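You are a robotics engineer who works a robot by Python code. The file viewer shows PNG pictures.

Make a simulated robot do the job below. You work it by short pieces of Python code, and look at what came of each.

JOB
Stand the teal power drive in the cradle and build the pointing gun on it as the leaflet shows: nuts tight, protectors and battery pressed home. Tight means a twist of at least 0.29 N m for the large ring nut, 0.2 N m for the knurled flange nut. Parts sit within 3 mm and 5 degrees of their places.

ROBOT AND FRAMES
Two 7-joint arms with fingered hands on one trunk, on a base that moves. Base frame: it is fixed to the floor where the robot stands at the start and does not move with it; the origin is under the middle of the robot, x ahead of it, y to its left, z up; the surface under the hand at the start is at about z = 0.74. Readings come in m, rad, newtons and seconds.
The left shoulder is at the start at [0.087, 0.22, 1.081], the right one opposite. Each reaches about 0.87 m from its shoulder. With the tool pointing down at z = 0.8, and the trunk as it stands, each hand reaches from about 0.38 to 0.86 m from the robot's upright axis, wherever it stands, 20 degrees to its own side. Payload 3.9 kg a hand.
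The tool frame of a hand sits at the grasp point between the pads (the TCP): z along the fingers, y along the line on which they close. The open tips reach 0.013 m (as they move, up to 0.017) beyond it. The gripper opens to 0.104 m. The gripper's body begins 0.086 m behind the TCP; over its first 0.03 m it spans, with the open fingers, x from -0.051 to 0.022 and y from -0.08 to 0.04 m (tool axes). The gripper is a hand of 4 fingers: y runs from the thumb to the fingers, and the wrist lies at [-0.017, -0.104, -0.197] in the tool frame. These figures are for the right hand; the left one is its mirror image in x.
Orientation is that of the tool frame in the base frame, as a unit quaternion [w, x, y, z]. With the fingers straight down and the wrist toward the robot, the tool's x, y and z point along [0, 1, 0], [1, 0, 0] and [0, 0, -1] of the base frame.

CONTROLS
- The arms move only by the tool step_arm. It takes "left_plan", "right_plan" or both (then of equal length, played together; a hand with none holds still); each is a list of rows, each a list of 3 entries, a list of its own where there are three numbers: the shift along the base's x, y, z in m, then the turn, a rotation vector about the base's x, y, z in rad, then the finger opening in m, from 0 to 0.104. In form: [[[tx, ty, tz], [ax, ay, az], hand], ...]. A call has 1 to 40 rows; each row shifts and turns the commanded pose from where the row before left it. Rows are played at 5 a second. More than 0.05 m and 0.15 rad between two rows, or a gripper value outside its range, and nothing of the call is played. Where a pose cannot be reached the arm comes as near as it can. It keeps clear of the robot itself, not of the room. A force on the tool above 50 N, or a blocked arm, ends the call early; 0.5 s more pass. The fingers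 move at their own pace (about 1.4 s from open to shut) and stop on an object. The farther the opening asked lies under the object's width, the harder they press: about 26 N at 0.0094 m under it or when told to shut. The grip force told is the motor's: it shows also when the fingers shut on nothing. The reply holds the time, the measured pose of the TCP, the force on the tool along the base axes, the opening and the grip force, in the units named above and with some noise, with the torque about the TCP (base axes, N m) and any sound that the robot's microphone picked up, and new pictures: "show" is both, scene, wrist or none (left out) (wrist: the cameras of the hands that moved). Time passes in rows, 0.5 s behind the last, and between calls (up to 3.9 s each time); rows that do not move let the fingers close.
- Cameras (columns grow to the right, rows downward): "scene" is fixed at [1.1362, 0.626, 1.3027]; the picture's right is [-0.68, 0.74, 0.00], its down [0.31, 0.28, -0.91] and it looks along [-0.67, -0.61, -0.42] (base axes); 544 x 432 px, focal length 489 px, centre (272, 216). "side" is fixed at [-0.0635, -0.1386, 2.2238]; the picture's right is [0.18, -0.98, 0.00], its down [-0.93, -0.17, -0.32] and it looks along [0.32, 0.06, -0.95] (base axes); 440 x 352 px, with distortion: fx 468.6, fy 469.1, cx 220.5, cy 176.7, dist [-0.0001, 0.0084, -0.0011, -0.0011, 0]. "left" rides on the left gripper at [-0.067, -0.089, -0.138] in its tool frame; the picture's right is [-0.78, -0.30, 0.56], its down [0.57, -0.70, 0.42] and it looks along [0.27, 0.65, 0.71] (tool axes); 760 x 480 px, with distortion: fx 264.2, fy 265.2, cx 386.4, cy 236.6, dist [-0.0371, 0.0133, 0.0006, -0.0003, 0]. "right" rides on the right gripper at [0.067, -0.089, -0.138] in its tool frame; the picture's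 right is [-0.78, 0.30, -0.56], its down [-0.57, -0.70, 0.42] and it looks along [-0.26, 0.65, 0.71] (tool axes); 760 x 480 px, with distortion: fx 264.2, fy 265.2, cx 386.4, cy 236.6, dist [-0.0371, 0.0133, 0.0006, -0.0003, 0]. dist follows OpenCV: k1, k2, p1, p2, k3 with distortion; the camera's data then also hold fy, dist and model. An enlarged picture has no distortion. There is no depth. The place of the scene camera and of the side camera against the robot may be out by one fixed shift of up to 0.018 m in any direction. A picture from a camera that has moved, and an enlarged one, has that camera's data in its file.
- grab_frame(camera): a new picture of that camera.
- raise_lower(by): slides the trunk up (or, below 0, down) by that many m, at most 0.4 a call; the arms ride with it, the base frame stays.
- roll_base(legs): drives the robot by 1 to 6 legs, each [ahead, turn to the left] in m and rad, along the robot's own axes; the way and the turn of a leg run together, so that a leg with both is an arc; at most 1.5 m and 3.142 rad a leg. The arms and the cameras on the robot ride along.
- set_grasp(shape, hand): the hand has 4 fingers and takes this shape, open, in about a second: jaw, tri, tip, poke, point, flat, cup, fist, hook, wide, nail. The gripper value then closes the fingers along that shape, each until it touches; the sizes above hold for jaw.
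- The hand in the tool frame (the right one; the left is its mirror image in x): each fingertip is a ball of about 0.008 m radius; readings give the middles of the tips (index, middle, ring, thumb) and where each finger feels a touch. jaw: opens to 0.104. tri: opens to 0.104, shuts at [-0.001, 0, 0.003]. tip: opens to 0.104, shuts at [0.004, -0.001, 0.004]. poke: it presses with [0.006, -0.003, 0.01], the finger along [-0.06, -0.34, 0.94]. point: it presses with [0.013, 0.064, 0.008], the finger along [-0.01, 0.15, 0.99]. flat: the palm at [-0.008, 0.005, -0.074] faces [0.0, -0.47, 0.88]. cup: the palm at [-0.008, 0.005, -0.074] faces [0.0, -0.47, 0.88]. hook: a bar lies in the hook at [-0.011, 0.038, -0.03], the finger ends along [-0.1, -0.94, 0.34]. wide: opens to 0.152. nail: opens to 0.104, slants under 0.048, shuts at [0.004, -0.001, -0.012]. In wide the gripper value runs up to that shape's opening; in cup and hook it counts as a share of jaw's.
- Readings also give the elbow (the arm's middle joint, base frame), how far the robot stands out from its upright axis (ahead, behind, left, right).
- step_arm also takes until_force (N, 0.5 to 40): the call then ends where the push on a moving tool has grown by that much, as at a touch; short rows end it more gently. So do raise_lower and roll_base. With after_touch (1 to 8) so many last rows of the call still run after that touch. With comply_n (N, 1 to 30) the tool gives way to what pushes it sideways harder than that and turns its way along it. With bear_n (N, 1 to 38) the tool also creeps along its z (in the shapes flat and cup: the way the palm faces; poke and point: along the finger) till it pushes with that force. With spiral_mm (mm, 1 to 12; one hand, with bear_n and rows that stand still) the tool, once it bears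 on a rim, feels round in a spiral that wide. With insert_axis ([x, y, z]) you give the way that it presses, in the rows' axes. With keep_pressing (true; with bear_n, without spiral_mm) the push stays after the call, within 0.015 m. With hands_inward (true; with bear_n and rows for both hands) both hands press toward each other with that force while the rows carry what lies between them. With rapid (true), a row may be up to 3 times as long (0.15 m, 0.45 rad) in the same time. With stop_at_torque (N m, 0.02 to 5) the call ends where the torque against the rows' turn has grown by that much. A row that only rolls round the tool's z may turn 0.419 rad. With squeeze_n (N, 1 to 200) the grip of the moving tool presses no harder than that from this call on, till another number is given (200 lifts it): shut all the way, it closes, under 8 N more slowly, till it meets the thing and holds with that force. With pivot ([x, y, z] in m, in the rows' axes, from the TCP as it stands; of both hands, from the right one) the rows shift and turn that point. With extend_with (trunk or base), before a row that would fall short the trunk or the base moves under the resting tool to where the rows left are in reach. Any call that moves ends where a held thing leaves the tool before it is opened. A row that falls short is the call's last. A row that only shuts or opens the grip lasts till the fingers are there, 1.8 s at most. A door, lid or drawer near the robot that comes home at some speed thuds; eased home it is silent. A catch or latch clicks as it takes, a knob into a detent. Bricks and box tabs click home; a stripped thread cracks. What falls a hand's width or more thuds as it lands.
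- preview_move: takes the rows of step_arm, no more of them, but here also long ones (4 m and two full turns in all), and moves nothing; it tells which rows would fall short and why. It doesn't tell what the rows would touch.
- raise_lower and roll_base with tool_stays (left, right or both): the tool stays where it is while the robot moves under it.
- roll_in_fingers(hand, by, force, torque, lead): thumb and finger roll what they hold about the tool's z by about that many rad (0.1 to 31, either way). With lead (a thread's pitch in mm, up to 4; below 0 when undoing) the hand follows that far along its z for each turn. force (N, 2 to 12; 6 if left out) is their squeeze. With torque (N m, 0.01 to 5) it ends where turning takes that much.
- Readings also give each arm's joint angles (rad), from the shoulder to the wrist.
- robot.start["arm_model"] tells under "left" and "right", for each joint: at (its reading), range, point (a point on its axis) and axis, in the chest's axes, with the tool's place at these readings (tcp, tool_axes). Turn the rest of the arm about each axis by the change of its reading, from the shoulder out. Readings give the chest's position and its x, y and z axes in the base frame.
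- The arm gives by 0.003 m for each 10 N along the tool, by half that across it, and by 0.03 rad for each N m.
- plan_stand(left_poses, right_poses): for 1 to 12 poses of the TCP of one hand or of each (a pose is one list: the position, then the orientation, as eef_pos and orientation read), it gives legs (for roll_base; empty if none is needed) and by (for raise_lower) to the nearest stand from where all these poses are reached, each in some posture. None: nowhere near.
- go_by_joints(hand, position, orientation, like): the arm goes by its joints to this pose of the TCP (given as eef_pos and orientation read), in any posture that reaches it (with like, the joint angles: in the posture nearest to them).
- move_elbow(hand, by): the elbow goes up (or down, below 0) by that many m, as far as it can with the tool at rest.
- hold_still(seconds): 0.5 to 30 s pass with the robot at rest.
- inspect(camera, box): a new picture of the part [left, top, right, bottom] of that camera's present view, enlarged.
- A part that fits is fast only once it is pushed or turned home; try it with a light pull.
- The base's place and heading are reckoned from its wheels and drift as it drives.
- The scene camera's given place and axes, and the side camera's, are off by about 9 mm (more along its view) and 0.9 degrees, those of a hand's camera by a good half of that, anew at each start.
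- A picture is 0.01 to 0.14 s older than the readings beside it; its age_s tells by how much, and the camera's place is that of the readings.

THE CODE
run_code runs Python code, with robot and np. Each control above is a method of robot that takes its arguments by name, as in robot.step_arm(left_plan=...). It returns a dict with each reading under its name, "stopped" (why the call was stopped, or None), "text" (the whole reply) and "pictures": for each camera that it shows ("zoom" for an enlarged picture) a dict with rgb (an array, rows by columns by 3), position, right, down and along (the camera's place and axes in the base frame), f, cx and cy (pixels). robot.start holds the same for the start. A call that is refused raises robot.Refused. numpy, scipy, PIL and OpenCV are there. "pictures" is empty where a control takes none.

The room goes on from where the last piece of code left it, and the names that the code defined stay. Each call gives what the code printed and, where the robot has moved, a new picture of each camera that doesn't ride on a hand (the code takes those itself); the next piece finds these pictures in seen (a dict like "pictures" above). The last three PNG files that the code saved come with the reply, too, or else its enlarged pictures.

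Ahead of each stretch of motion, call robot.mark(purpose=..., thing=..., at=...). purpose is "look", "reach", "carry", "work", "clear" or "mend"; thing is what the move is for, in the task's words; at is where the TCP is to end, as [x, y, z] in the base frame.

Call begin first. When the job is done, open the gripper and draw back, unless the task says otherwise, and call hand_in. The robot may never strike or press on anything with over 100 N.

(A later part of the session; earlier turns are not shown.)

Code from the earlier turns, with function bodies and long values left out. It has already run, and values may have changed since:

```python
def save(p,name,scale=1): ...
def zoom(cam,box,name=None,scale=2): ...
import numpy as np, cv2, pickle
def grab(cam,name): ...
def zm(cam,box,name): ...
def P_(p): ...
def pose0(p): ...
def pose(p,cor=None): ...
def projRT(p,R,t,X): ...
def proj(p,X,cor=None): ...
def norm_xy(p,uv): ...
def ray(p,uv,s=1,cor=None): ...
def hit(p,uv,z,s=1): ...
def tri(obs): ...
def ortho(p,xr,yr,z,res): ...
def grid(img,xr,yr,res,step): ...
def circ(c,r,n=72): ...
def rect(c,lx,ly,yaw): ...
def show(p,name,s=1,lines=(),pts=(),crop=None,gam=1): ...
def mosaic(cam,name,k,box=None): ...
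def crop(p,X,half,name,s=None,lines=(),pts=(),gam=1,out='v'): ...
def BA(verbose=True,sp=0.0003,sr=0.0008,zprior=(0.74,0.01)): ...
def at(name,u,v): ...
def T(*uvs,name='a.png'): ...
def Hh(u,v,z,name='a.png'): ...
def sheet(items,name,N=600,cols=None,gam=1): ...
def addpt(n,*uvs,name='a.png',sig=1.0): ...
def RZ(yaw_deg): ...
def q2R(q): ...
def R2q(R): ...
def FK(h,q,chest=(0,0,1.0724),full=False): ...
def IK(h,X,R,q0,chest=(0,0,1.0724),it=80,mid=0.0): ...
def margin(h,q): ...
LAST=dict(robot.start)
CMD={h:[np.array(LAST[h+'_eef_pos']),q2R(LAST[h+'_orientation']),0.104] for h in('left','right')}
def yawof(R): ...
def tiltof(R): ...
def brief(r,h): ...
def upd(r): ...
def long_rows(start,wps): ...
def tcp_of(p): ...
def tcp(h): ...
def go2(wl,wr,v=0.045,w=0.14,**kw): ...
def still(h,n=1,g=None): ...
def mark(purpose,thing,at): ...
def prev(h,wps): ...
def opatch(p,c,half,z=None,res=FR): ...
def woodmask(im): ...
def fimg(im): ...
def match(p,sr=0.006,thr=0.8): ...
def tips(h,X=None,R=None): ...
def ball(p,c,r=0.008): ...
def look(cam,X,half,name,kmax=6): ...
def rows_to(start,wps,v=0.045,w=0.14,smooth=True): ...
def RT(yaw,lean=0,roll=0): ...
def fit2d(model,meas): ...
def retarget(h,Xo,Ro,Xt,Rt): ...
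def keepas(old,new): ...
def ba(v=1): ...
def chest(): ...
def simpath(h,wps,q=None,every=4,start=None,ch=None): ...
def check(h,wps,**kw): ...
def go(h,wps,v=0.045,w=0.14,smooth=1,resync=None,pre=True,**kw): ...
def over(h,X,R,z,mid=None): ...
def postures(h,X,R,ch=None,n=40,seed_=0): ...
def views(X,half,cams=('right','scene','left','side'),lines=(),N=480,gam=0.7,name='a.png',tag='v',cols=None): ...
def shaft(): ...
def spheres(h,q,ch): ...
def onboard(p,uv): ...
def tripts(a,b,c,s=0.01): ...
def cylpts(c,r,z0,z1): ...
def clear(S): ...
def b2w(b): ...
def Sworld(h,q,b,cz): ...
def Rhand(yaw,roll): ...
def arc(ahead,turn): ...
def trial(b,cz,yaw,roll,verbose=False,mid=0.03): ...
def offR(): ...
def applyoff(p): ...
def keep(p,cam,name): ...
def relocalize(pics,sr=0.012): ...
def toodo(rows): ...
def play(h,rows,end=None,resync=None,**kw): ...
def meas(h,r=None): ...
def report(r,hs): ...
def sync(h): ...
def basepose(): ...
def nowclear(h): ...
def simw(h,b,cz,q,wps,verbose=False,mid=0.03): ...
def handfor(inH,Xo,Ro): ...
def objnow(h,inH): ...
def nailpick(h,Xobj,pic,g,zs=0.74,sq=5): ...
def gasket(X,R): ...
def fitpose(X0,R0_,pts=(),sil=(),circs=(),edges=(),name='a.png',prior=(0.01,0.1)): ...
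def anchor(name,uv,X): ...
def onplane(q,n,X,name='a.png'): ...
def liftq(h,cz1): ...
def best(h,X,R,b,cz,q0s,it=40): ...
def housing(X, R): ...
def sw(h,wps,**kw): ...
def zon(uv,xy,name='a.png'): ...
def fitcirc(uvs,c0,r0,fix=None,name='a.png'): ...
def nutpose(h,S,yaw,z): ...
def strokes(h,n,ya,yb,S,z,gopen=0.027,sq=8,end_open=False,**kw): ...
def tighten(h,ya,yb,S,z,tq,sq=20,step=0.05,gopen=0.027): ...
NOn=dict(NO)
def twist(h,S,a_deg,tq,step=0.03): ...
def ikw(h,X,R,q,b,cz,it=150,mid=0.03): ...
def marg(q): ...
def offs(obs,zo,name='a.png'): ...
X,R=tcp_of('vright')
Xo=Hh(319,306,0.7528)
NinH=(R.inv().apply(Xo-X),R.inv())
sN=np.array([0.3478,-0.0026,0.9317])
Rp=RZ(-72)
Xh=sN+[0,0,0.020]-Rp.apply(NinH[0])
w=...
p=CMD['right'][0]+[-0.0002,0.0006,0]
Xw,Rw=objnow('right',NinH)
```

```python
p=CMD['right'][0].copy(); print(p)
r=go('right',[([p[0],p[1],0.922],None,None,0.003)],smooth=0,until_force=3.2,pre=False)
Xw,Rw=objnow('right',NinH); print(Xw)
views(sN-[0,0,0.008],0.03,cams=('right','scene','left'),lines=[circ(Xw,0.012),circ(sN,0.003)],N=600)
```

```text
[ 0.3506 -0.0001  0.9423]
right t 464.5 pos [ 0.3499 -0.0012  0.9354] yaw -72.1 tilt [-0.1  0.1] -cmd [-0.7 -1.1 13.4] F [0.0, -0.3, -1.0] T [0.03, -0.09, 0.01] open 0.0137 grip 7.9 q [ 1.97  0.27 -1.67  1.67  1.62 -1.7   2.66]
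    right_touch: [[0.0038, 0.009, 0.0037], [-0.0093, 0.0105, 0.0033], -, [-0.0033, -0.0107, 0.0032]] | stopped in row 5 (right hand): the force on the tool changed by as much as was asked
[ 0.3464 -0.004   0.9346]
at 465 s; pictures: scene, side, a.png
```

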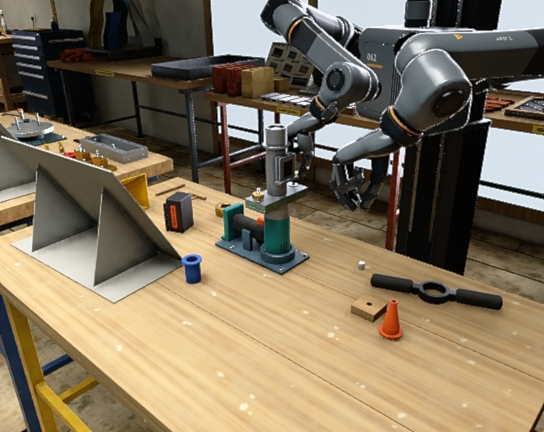

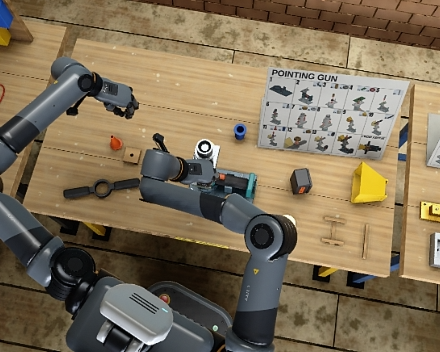

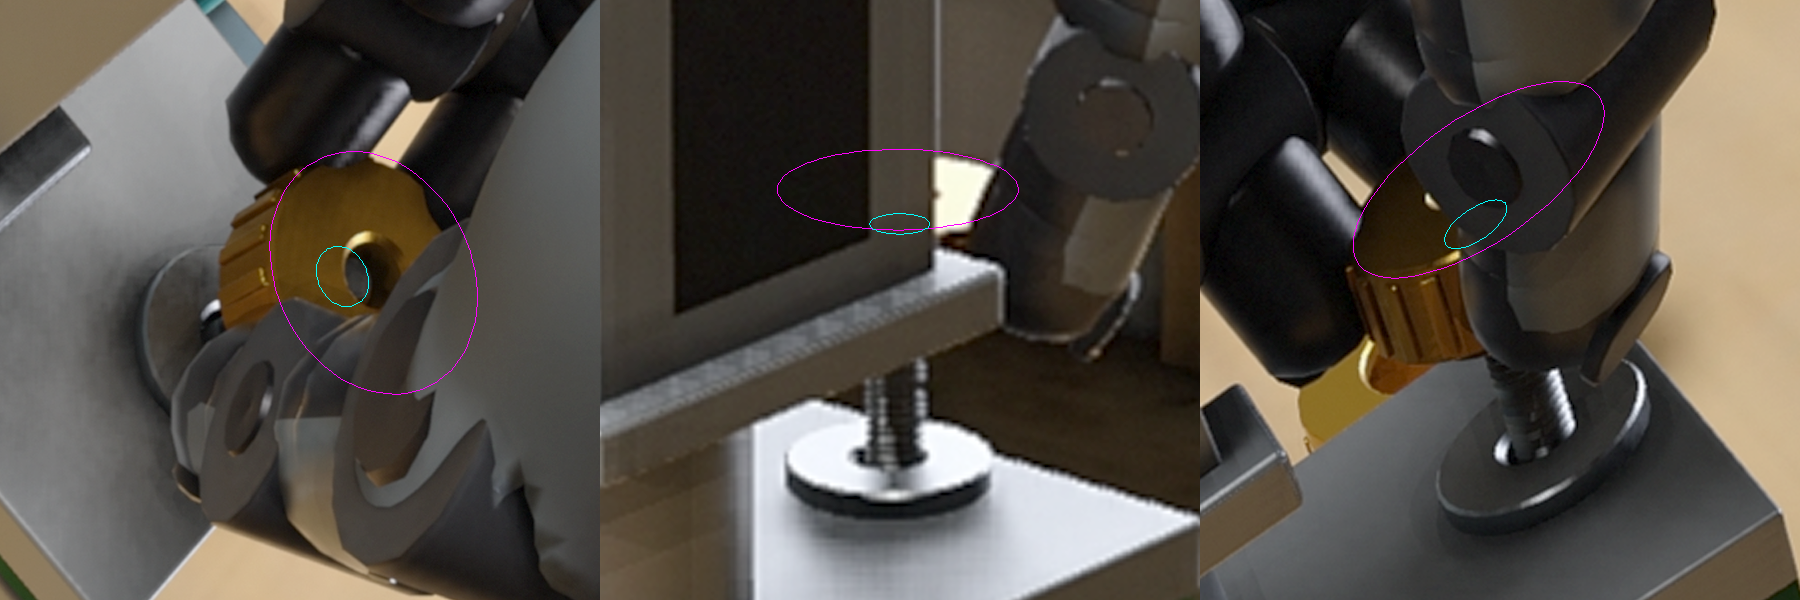

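```python
p=CMD['right'][0]+[0.0004,0.0006,0]
r=go('right',[([p[0],p[1],0.9235],None,None,0.003)],smooth=0,until_force=5,pre=False)
Xw,Rw=objnow('right',NinH); print(Xw)
views(sN-[0,0,0.008],0.03,cams=('right','scene','left'),lines=[circ(Xw,0.012),circ(sN,0.003)],N=600)
```

```text
right t 465.7 pos [0.3513 0.0011 0.9247] yaw -72.1 tilt [0.2 0.1] -cmd [1.  1.7 1.2] F [-1.1, -1.8, 2.9] T [0.03, -0.27, -0.06] open 0.0137 grip 8.1 q [ 1.95  0.26 -1.68  1.66  1.6  -1.69  2.67]
    right_touch: [[0.0041, 0.0097, 0.0042], [-0.0093, 0.0107, 0.0028], -, [-0.002, -0.0099, 0.0027]]
[ 0.3473 -0.0018  0.9236]
at 466 s; pictures: scene, side, a.png
```

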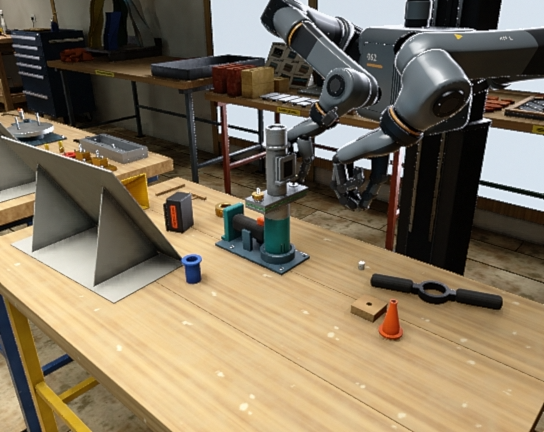

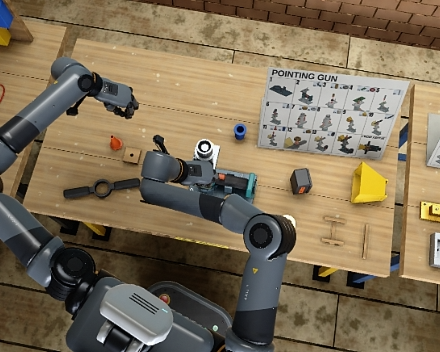

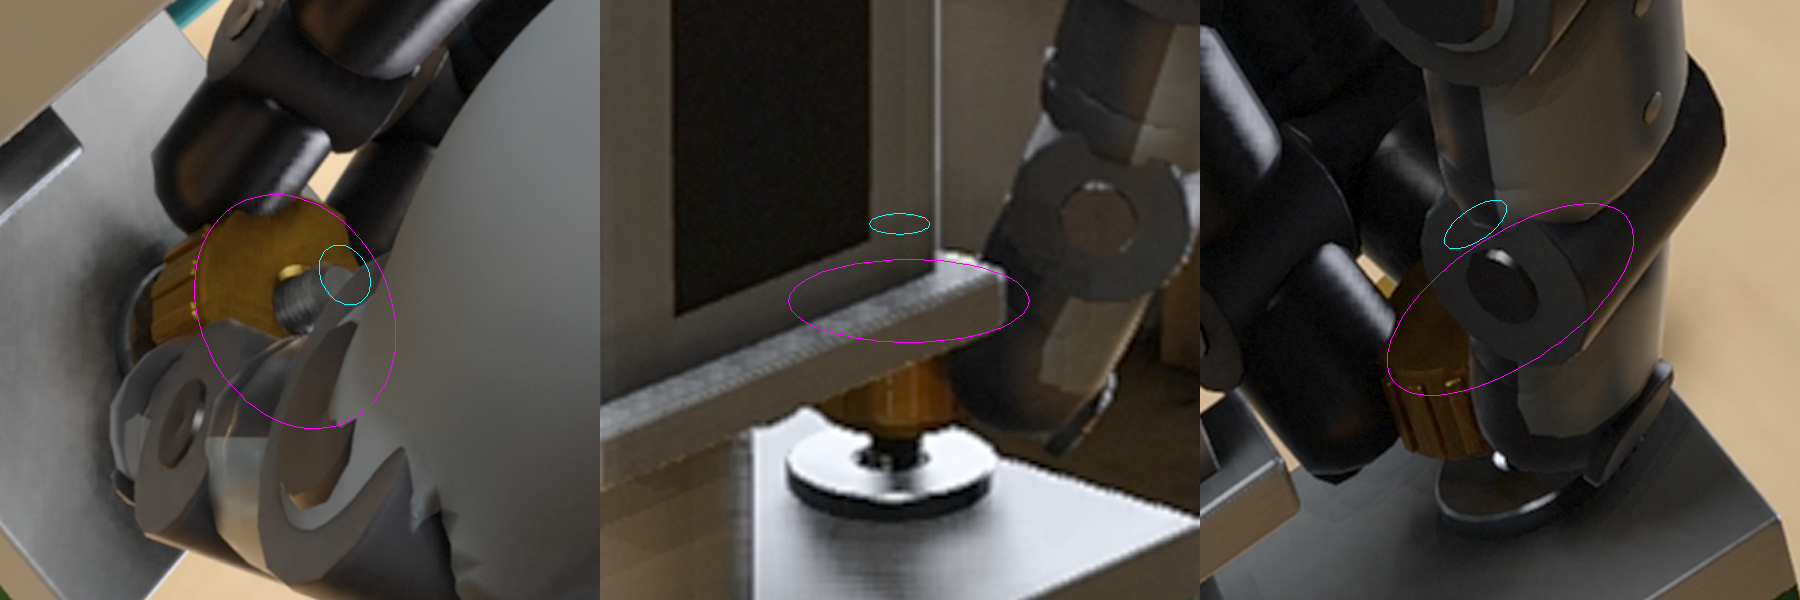

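```python
X,R=tcp('right'); print(LAST["right joints allow a turn about the tool's z of"] if "right joints allow a turn" in LAST['text'] else '')
for yb in (-85,-95,-105,-115):
    ys=np.arange(-76,yb-1,-4.0)
    w=[(sN*[1,1,0]+[0,0,X[2]]-RZ(y).apply(NinH[0]*[1,1,0]),RZ(y),0.0) for y in ys]
    print(yb,sw('right',w),check('right',w,smooth=0) if False else check('right',w))
```

```text
[0.524, -2.094]
-85 (0.0, array([ 2.05,  0.18, -1.76,  1.54,  1.82, -1.66,  2.77]), {'board': 0.271, 'housing': 9.0, 'stator': 0.242, 'drive': -0.001, 'rotor': -0.0, 'table': 0.194}) True
-95 (0.0, array([ 2.1 ,  0.13, -1.81,  1.45,  1.96, -1.66,  2.83]), {'board': 0.271, 'housing': 9.0, 'stator': 0.242, 'drive': -0.002, 'rotor': -0.0, 'table': 0.194}) True
-105 (0.0, array([ 2.14,  0.06, -1.87,  1.31,  2.14, -1.68,  2.91]), {'board': 0.271, 'housing': 9.0, 'stator': 0.242, 'drive': -0.002, 'rotor': -0.004, 'table': 0.194}) True
-115 (0.0, array([ 2.14,  0.02, -1.9 ,  1.22,  2.24, -1.7 ,  2.97]), {'board': 0.271, 'housing': 9.0, 'stator': 0.242, 'drive': -0.002, 'rotor': -0.006, 'table': 0.194}) True
at 466 s; pictures: scene, side
```

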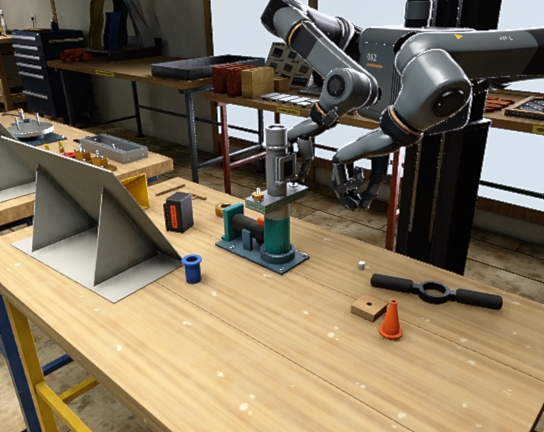

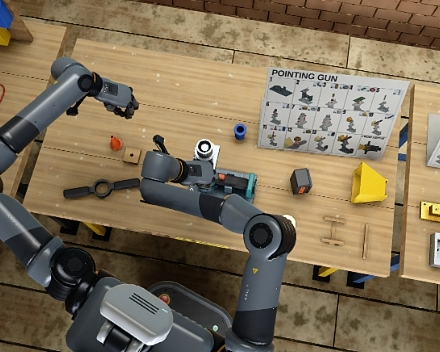

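```python
mark('work','knurled flange nut',[sN[0],sN[1],0.92])
X,R=tcp('right'); piv=R.apply(NinH[0]); piv[2]=0; Z=[0,0,0]
rows=[[[-0.0004,-0.0003,-0.0001],[0,-0.004,-0.12],0.0]]*3+[[Z,Z,0.0]]
r=robot.step_arm(right_plan=rows,pivot=piv.tolist()); upd(r); sync('right'); CMD['right'][2]=0.0
print(r['stopped'],tcp('right')[0],yawof(tcp('right')[1]),r['right_contact_force'],r['right_wrist_torque'],r['right_joint angles'])
r=play('right',still('right',1,0.036))
print(LAST['right_fingertips'])
views(sN-[0,0,0.008],0.03,cams=('right','scene','left'),lines=[circ(sN-[0,0,0.007],0.012),circ(sN,0.003)],N=600)
```

```text
None [ 0.3514 -0.0007  0.9254] -92.56987304334943 [2.0, -0.5, 3.4] [-0.02, 0.0, 0.09] [1.984, 0.164, -1.698, 1.466, 1.827, -1.765, 2.883]
right t 469.1 pos [ 0.3522 -0.0019  0.9244] yaw -92.6 tilt [ 0.4 -0.1] -cmd [ 0.9 -0.5 -0.7] F [-0.6, -0.2, 0.1] T [-0.02, 0.02, 0.01] open 0.0369 grip 0.1 q [ 1.98  0.16 -1.7   1.46  1.83 -1.77  2.88]
    right_mean force: [0.24, -0.3, 0.28]
[[0.0097, 0.0257, 0.0032], [-0.0109, 0.0268, 0.0043], [-0.0295, -0.0074, -0.0555], [-0.0006, -0.0276, 0.0015]]
at 469 s; pictures: scene, side, a.png
```

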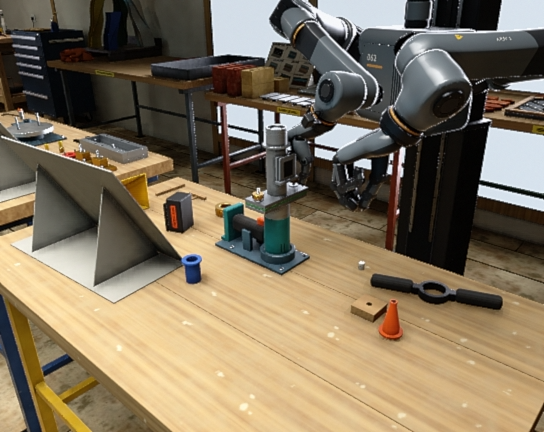

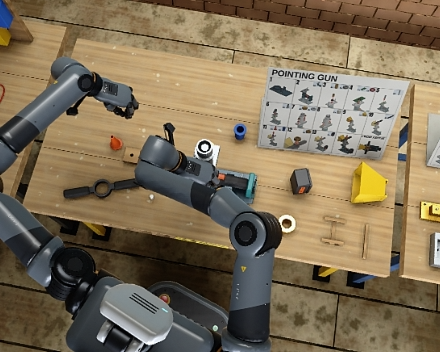

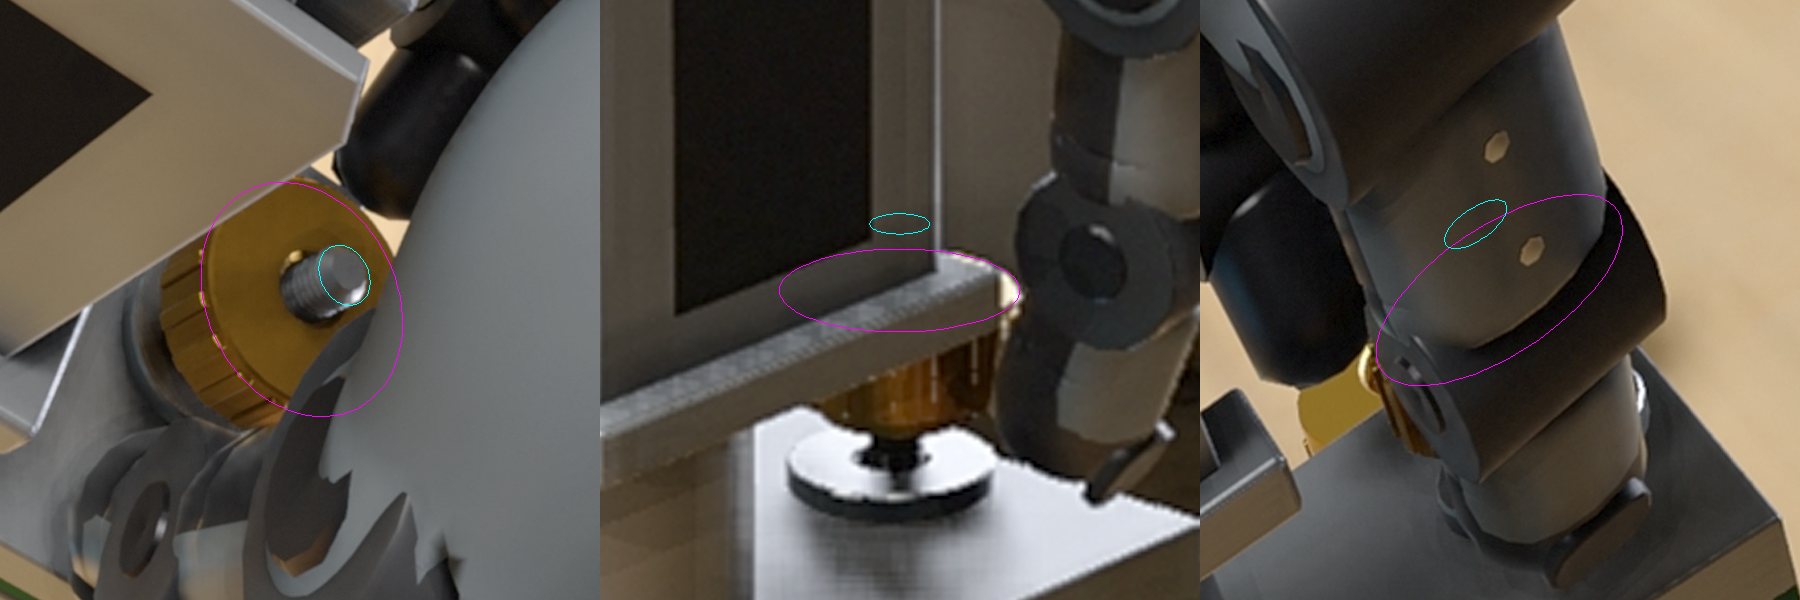

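```python
IDX=np.array([0.0097,0.0264,0.0035]); Cn=np.array([0.3481,-0.0012,0])
def orb(th,L,zb,yaw=-84):
    R=RZ(yaw); P=Cn+L*np.array([np.cos(np.radians(th)),np.sin(np.radians(th)),0]); P[2]=zb
    return P-R.apply(IDX),R
def runpts(h,pts,g,nstill=2,**kw):
    p,R,_=CMD[h]; rows=[]
    for X,Rn in pts:
        rows.append([(X-p).tolist(),(Rn*R.inv()).as_rotvec().tolist(),g]); p,R=X,Rn
    rows+=[[[0,0,0],[0,0,0],g]]*nstill
    r=robot.step_arm(**{h+'_plan':rows},**kw); upd(r)
    if r['stopped']: sync(h); print(r['stopped'])
    else: CMD[h]=[np.array(p),R,g]
    tp=tips(h)[0]; d=tp-Cn
    print('t',r['clock'],'az',np.degrees(np.arctan2(d[1],d[0])).round(0),'L',np.hypot(*d[:2]).round(4),'z',tp[2].round(4),'F',r.get(h+'_mean force'),'T',r[h+'_wrist_torque'],'touch',r[h+'_touch'] if h+'_touch:' in r['text'] else None,'-cmd',((tcp(h)[0]-CMD[h][0])*1e3).round(1))
    return r
r=runpts('right',[orb(-68,0.023,0.9205,-88),orb(-70,0.020,0.9205),orb(-72,0.0172,0.9203)],0.036,3)
r=runpts('right',[orb(t,0.0172,0.920) for t in (-88,-104,-120,-135)],0.036,3)
views(sN-[0,0,0.008],0.025,cams=('right','left'),lines=[circ(sN,0.003)],N=700)
```

```text
t 470.6 az -73.0 L 0.0179 z 0.9183 F [0.59, -0.97, -0.03] T [0.0, -0.06, 0.0] touch [[0.0078, 0.0204, 0.0043], None, None, None] -cmd [ 0.8 -0.3 -1.4]
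t 472.1 az -138.0 L 0.0181 z 0.9165 F [-0.26, -2.88, -0.48] T [0.0, 0.0, -0.06] touch [[0.0128, 0.0216, 0.0043], None, None, None] -cmd [-1.  -0.2 -2.4]
at 472 s; pictures: scene, side, a.png
```

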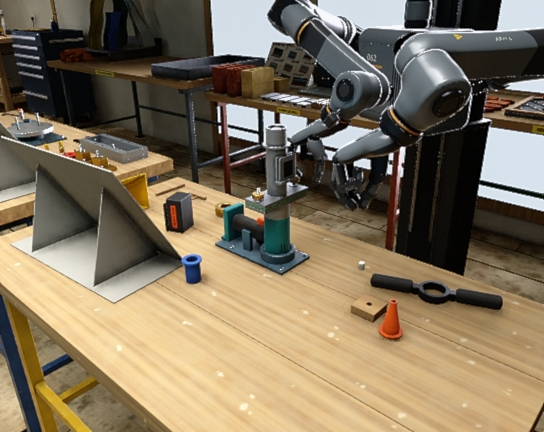

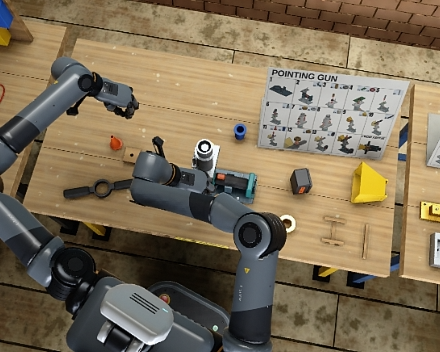

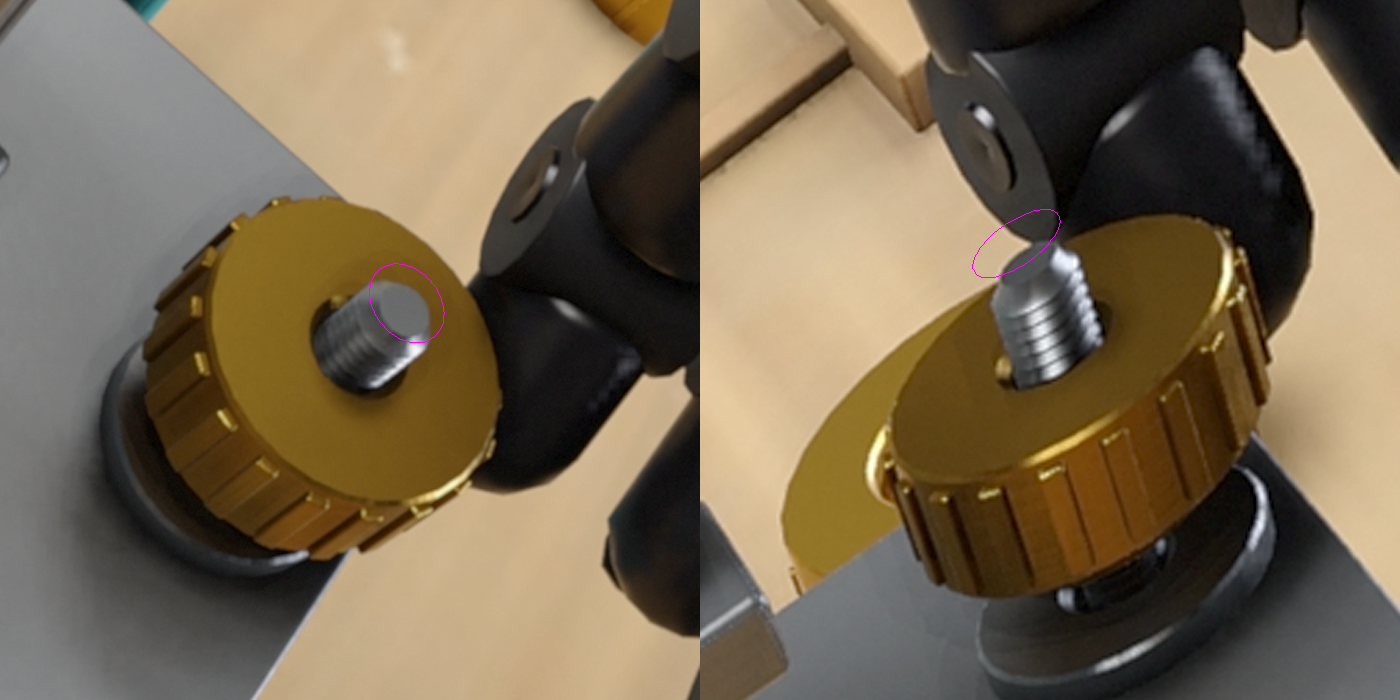

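```python
ZC=0.0032
r=runpts('right',[orb(-140,0.016,0.920+ZC)],0.036,2)
look('left',sN-[0,0,0.012],0.02,'m0')
r=runpts('right',[orb(-145,0.016,0.920+ZC)],0.036,2)
look('left',sN-[0,0,0.012],0.02,'m1')
r=runpts('right',[orb(t,0.016,0.920+ZC) for t in (-160,-175,-190,-203)],0.036,3)
look('left',sN-[0,0,0.012],0.02,'m2')
sheet([(n,sN-[0,0,0.012],0.018,[]) for n in ('m0','m1','m2')],'a.png',N=600,gam=0.8)
```

```text
t 472.8 az -143.0 L 0.0198 z 0.9196 F [-1.88, -2.51, -1.09] T [0.02, 0.02, -0.1] touch [[0.0145, 0.0237, 0.0044], None, None, None] -cmd [-3.3 -1.8 -2.4]
t 473.5 az -153.0 L 0.0181 z 0.9207 F [-2.53, -2.66, 0.2] T [0.0, -0.03, -0.15] touch [[0.0145, 0.0249, 0.0025], None, None, None] -cmd [-2.6  0.1 -2. ]
t 475.0 az 151.0 L 0.018 z 0.9212 F [-2.83, -0.57, 0.09] T [-0.03, 0.0, -0.11] touch [[0.0149, 0.0285, -0.0005], None, None, None] -cmd [-0.6 -0.  -2.2]
at 475 s; pictures: scene, side, a.png
```

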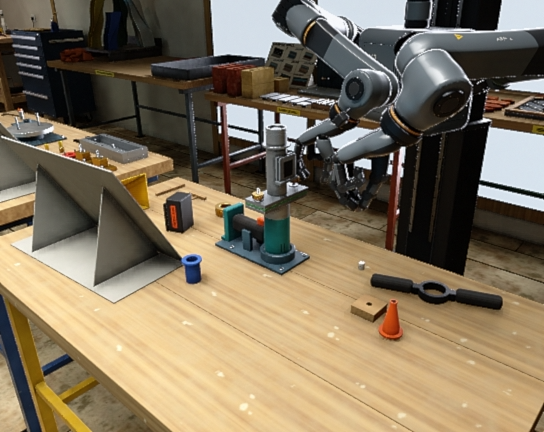

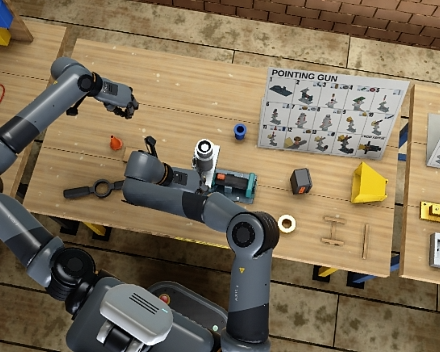

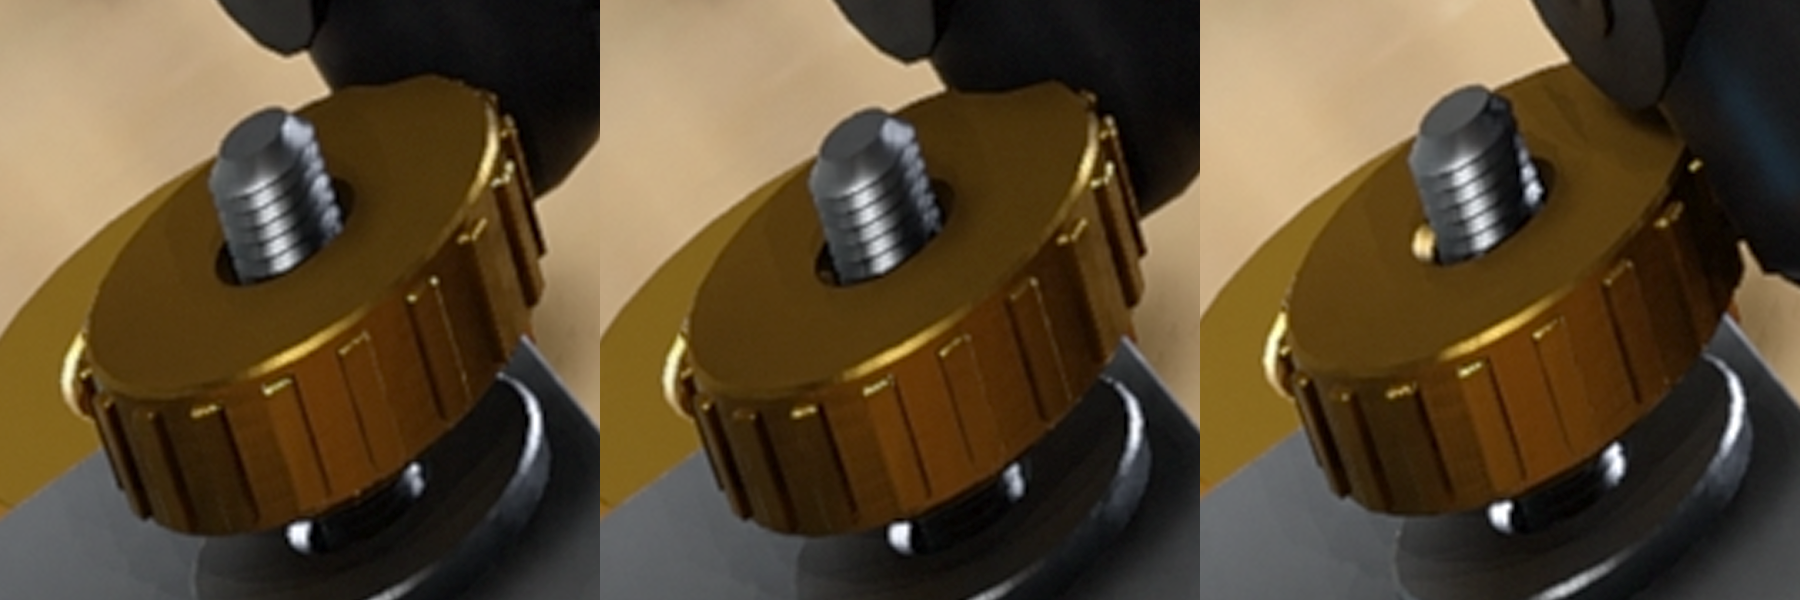

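```python
NO=NOn; NO['right']=np.array([0.0041,-0.0004,0])
sN=np.array([0.3479,-0.0022,0.9317])
Xw,Rw=nutpose('right',sN,-80,0.946)
mark('mend','knurled flange nut',[Xw[0],Xw[1],0.907])
X1,R1=orb(-203,0.022,0.926)
w=[(X1,R1,0.036,0.006),([X1[0]+0.002,X1[1]-0.006,0.948],R1,0.045,0.015),(Xw+[-0.002,0,0.003],Rw,0.06,0.02)]
r=go('right',w,pre=False)
upd(robot.set_grasp(shape='nail',hand='right')); CMD['right'][2]=0.104; sync('right')
Xw2,Rw2=nutpose('right',sN,-66,0.925)
r=go('right',[(Xw+[-0.001,0,-0.006],RZ(-74),0.05),(Xw2,Rw2,0.032)],pre=False)
r=play('right',still('right',1,0.031))
tp=tips('right'); print(LAST['right_fingertips'])
views(sN-[0,0,0.004],0.035,cams=('right','scene','left'),lines=[circ(sN-[0,0,0.007],0.012),circ(sN,0.003)]+[circ(tp[i],0.008) for i in (0,3)],N=600)
```

```text
right t 476.8 pos [ 0.3412 -0.0034  0.9463] yaw -80.1 tilt [-0.2  0. ] -cmd [-0.7 -0.1 -2.7] F [0.2, 0.0, 0.3] T [0.03, 0.0, 0.01] open 0.0582 grip 0.1 q [ 2.05  0.26 -1.7   1.64  1.78 -1.7   2.74]
right t 479.0 pos [ 0.3441 -0.0043  0.9249] yaw -65.8 tilt [-0.2  0. ] -cmd [-0.2 -0.1 -0.1] F [-0.2, -0.1, -0.7] T [-0.01, -0.02, 0.0] open 0.04 grip 4.5 q [ 2.03  0.3  -1.74  1.76  1.61 -1.59  2.61]
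right t 479.9 pos [ 0.3442 -0.0046  0.9249] yaw -65.9 tilt [-0.1  0. ] -cmd [-0.1 -0.4 -0.1] F [-0.7, 0.3, 0.3] T [0.02, 0.01, 0.01] open 0.0312 grip 0.0 q [ 2.03  0.3  -1.74  1.76  1.61 -1.59  2.62]
    right_mean force: [-0.06, -0.12, -0.31]
[[0.009, 0.0214, -0.0118], [-0.0106, -0.0044, -0.0474], [-0.0294, -0.0068, -0.0542], [0.0006, -0.0239, -0.0144]]
at 480 s; pictures: scene, side, a.png
```

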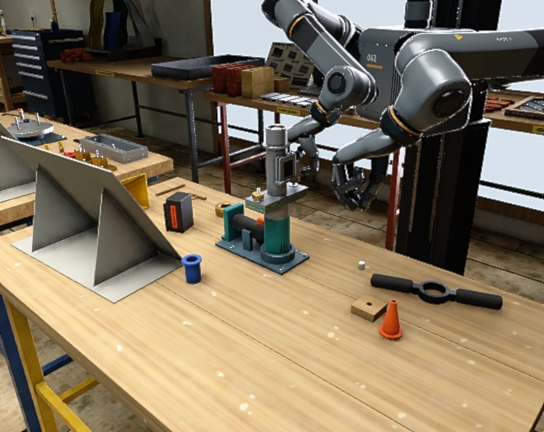

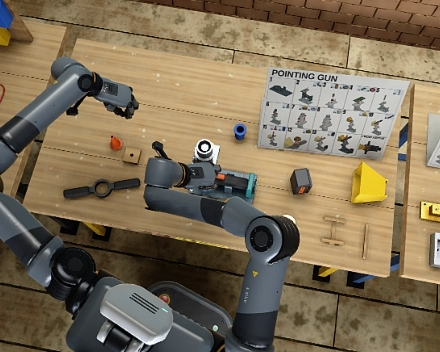

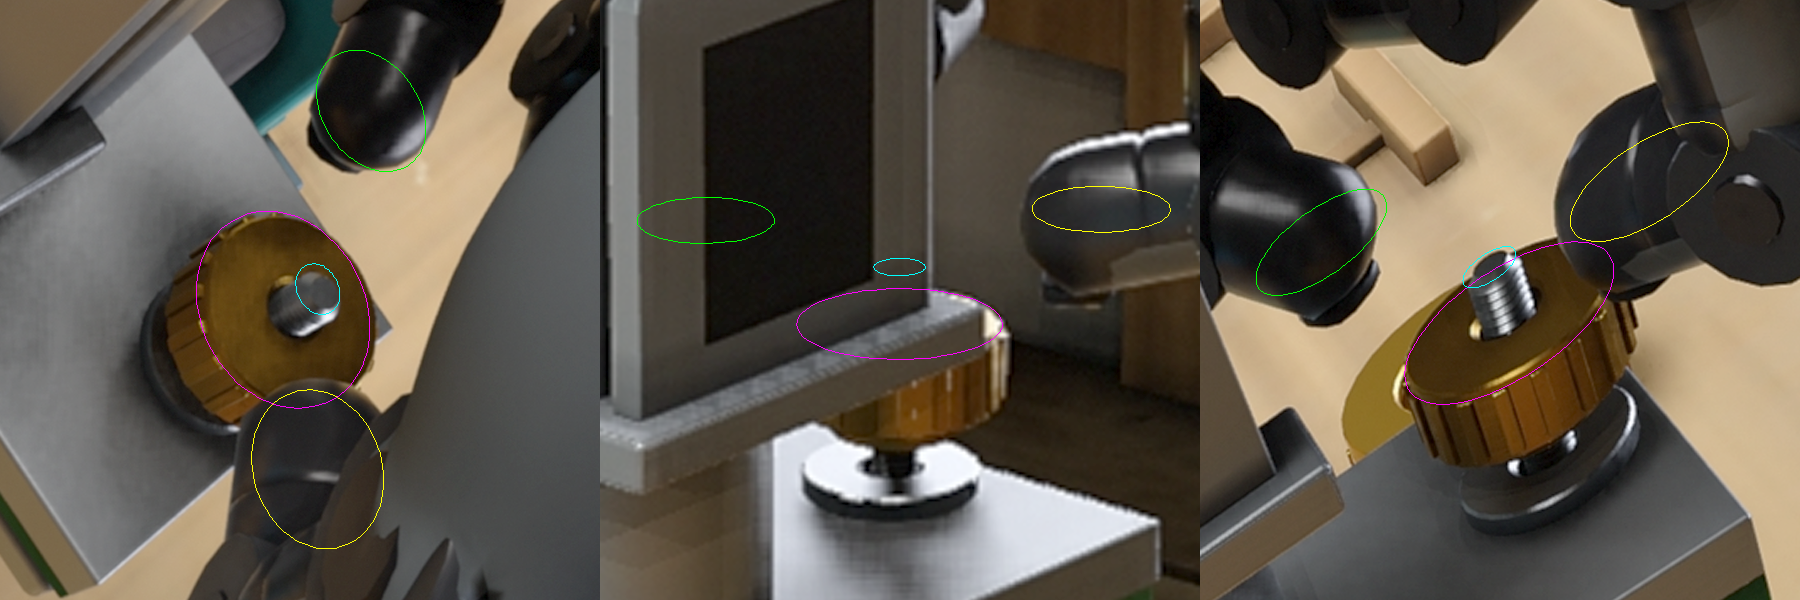

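```python
Xw,Rw=nutpose('right',sN,-58,0.9072)
mark('work','knurled flange nut',[Xw[0],Xw[1],0.902])
r=go('right',[(Xw,Rw,0.028,0.008)],pre=False,until_force=3)
r=strokes('right',4,-58,-114,sN,0.9068)
print(LAST['right_joint angles'],LAST['right_touch'])
views(sN-[0,0,0.008],0.025,cams=('right','left'),lines=[circ(sN,0.003)],N=700)
```

```text
right t 481.2 pos [ 0.3451 -0.0044  0.9073] yaw -57.9 tilt [0.1 0.1] -cmd [0.5 0.3 0.1] F [0.0, 0.7, 0.0] T [0.01, 0.0, 0.0] open 0.0291 grip 0.1 q [ 2.02  0.32 -1.79  1.82  1.52 -1.5   2.56]
t 483.5 stop None pos [ 0.3449 -0.0025  0.907 ] yaw -109.2 S in tool [ 2.8 -1.3] F [0.1, -0.1, -0.4] T [-0.01, -0.03, 0.04] open 0.018 7.5 33
[2.089, 0.051, -1.85, 1.295, 2.143, -1.698, 3.009] [[0.0072, 0.0098, -0.0121], None, None, [0.0011, -0.011, -0.0137]]
at 484 s; pictures: scene, side, a.png
```

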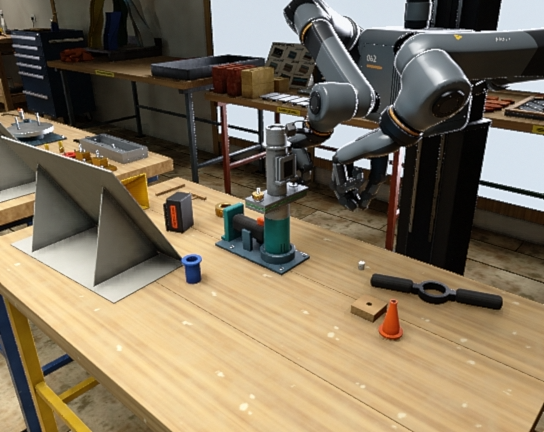

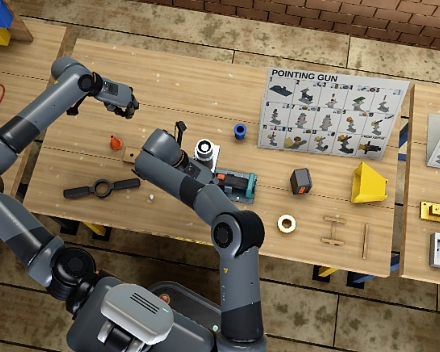

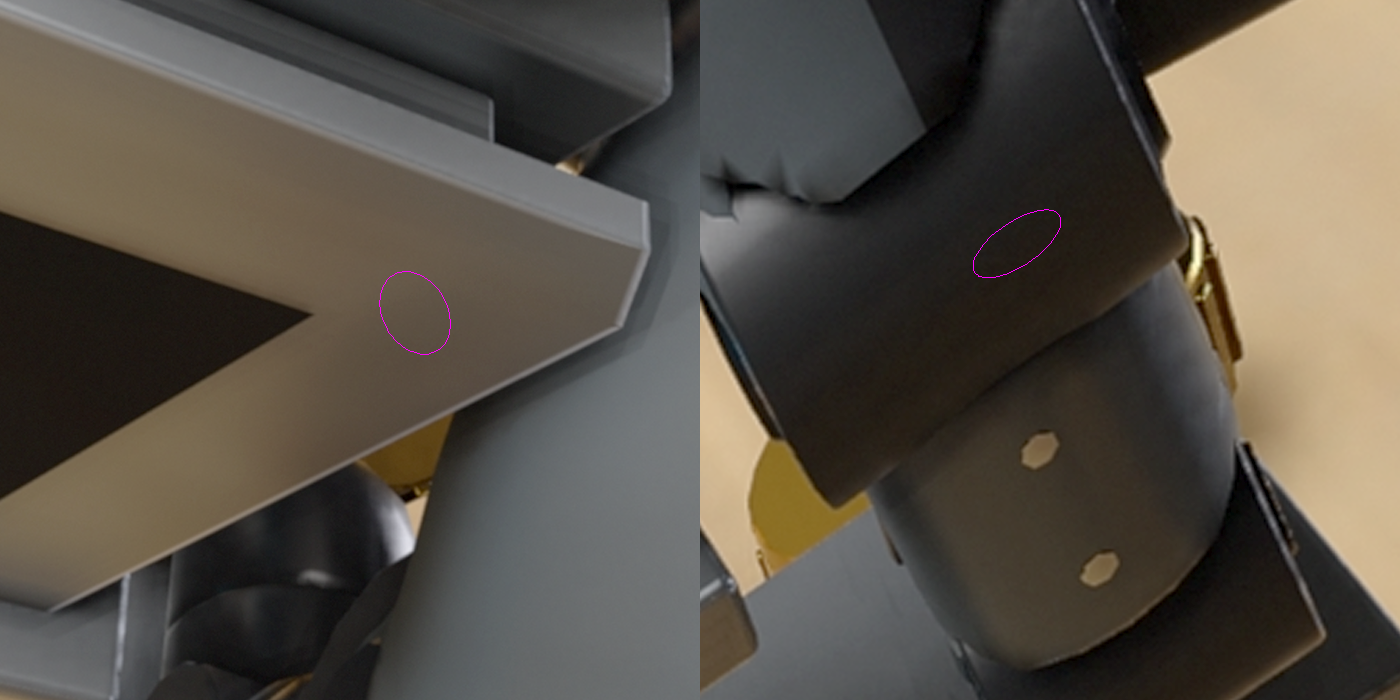

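```python
def strokes(h,n,ya,yb,S,z,gopen=0.026,sq=9,**kw):
    X,R=tcp(h); y0=yawof(R)
    Xw,_=nutpose(h,S,y0,z); shift=Xw-X
    if np.linalg.norm(shift[:2])<0.0012: shift[:2]=0
    shift=np.clip(shift*0.6,-0.003,0.003)
    piv=R.apply(NO[h]); piv[2]=0
    rows=[]; Z=[0,0,0]; a=np.radians(ya-yb)
    for i in range(n):
        b=np.radians((ya-y0+180)%360-180) if i==0 else a
        if i>0 or LAST[h+'_gripper_force']>2: rows.append([Z,Z,gopen])
        if i==0: rows.append([list(map(float,shift)),Z,gopen])
        if abs(b)>0.02: rows+=[[Z,[0,0,b*f],gopen] for f in (0.38,0.40,0.22)]
        rows.append([Z,Z,0.0])
        rows+=[[Z,[0,0,-a*f],0.0] for f in (0.36,0.42,0.20,0.02)]
    r=robot.step_arm(**{h+'_plan':rows},pivot=piv.tolist(),squeeze_n=sq,**kw); upd(r); sync(h); CMD[h][2]=0.0
    X,R=tcp(h); print('t',r['clock'],'stop',r['stopped'],'pos',X.round(4),'yaw',round(yawof(R),1),'S in tool',(R.inv().apply(np.array(S)-X)*1e3).round(1)[:2],'F',r[h+'_contact_force'],'T',r[h+'_wrist_torque'],'open',r[h+'_opening'],r[h+'_gripper_force'],'q7',r[h+'_joint angles'][6])
    return r
ztop=0.9247
for k in range(3):
    r=strokes('right',4,-52,-105,sN,ztop-0.0178); ztop-=0.0005
    if r['stopped'] or np.linalg.norm(r['right_contact_force'])>7 or r['right_wrist_torque'][2]>0.11: break
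views(sN-[0,0,0.008],0.025,cams=('right','left','scene'),lines=[circ(sN,0.003)],N=600)
```

```text
t 497.6 stop None pos [ 0.3438 -0.0018  0.9056] yaw -105.4 S in tool [ 4.  -0.7] F [2.5, -1.4, -0.7] T [0.05, 0.03, 0.02] open 0.018 9.2 q7 2.981
t 511.9 stop None pos [ 0.3428 -0.0011  0.9063] yaw -104.8 S in tool [ 5.2 -0.2] F [-1.9, -0.7, -0.3] T [0.01, 0.01, 0.04] open 0.0178 9.1 q7 2.971
t 525.8 stop None pos [ 0.3438 -0.0019  0.9069] yaw -104.8 S in tool [ 4.  -0.9] F [0.1, -0.9, 0.6] T [0.01, -0.01, 0.04] open 0.0176 9.3 q7 2.971
at 526 s; pictures: scene, side, a.png
```

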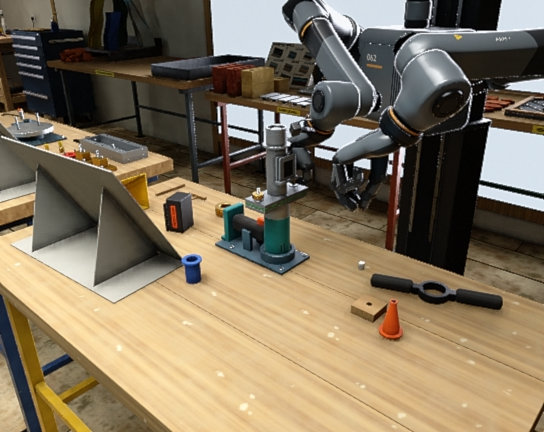

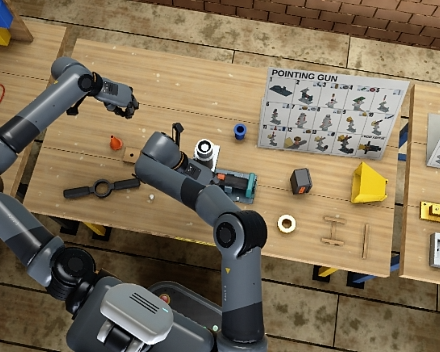

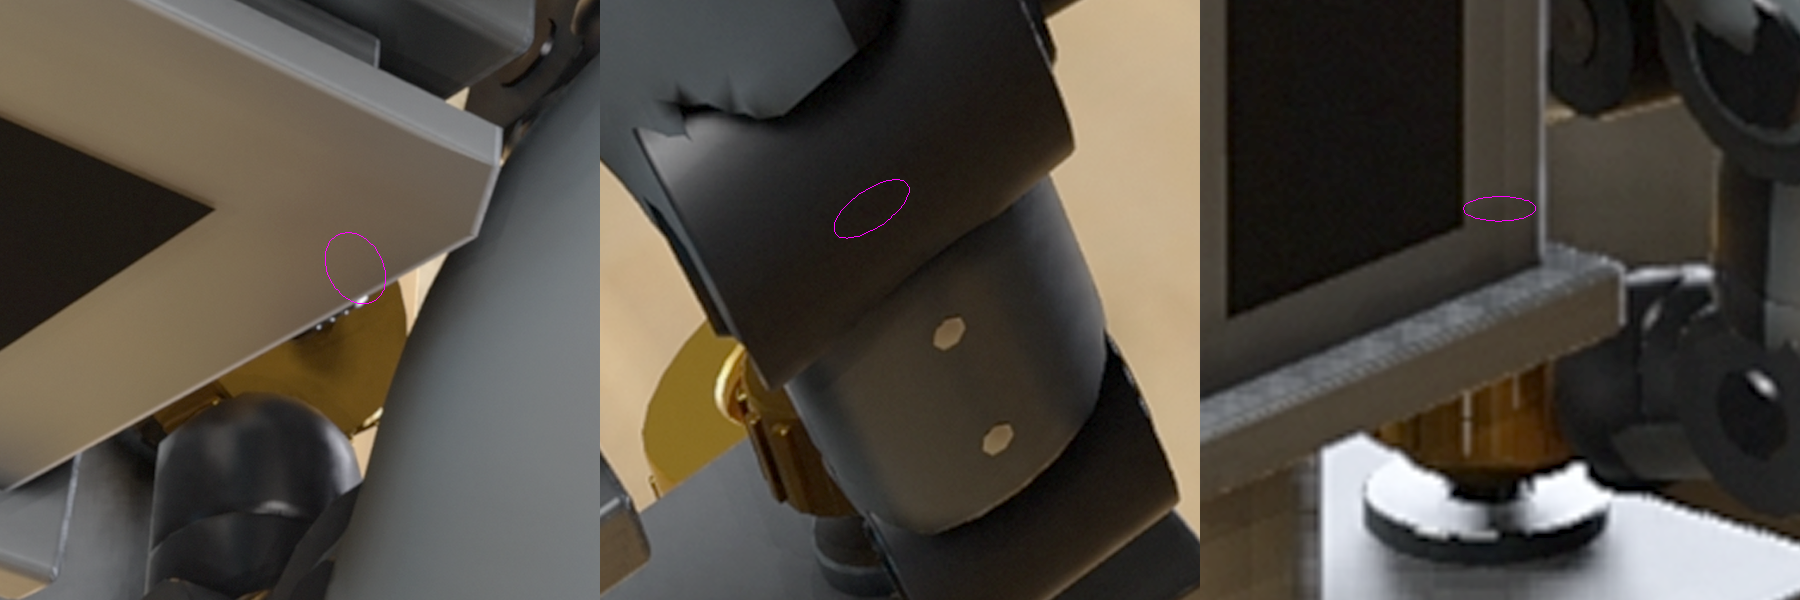

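```python
ztop=0.9230
for k in range(8):
    r=strokes('right',4,-52,-105,sN,max(ztop-0.0186,0.9015)); ztop-=0.00052
    if r['stopped'] or np.linalg.norm(r['right_contact_force'])>7 or r['right_wrist_torque'][2]>0.105: break
views(sN-[0,0,0.008],0.025,cams=('right','left','scene'),lines=[circ(sN,0.003)],N=600)
```

```text
t 539.5 stop None pos [ 0.3426 -0.002   0.9077] yaw -105.4 S in tool [ 5.2 -1.2] F [0.3, -0.3, 0.4] T [0.05, 0.03, 0.07] open 0.018 9.0 q7 2.969
t 553.6 stop None pos [ 0.3442 -0.0017  0.9049] yaw -104.8 S in tool [ 3.7 -0.5] F [0.2, -0.2, 1.1] T [0.0, 0.01, 0.04] open 0.0179 8.7 q7 2.972
t 567.7 stop None pos [ 0.344  -0.0015  0.9026] yaw -105.1 S in tool [ 3.9 -0.5] F [1.5, -2.6, 0.6] T [0.03, 0.03, 0.01] open 0.0178 8.5 q7 2.976
t 581.6 stop None pos [ 0.3445 -0.0037  0.9021] yaw -104.8 S in tool [ 2.9 -2.4] F [1.6, -2.4, 0.2] T [0.04, 0.01, 0.04] open 0.0171 9.2 q7 2.969
t 595.9 stop None pos [0.3442 0.0008 0.9045] yaw -105.1 S in tool [4.3 1.9] F [1.4, -1.3, 0.3] T [0.03, 0.0, -0.01] open 0.0196 9.0 q7 2.981
t 609.6 stop None pos [ 0.3434 -0.0016  0.9016] yaw -104.9 S in tool [ 4.4 -0.7] F [0.8, -1.8, 0.3] T [0.02, 0.0, 0.02] open 0.0177 9.2 q7 2.974
t 623.3 stop None pos [ 0.3447 -0.0018  0.9017] yaw -104.9 S in tool [ 3.1 -0.5] F [1.0, -1.4, -0.3] T [-0.02, 0.0, 0.13] open 0.0169 8.6 q7 2.974
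at 623 s; pictures: scene, side, a.png
```

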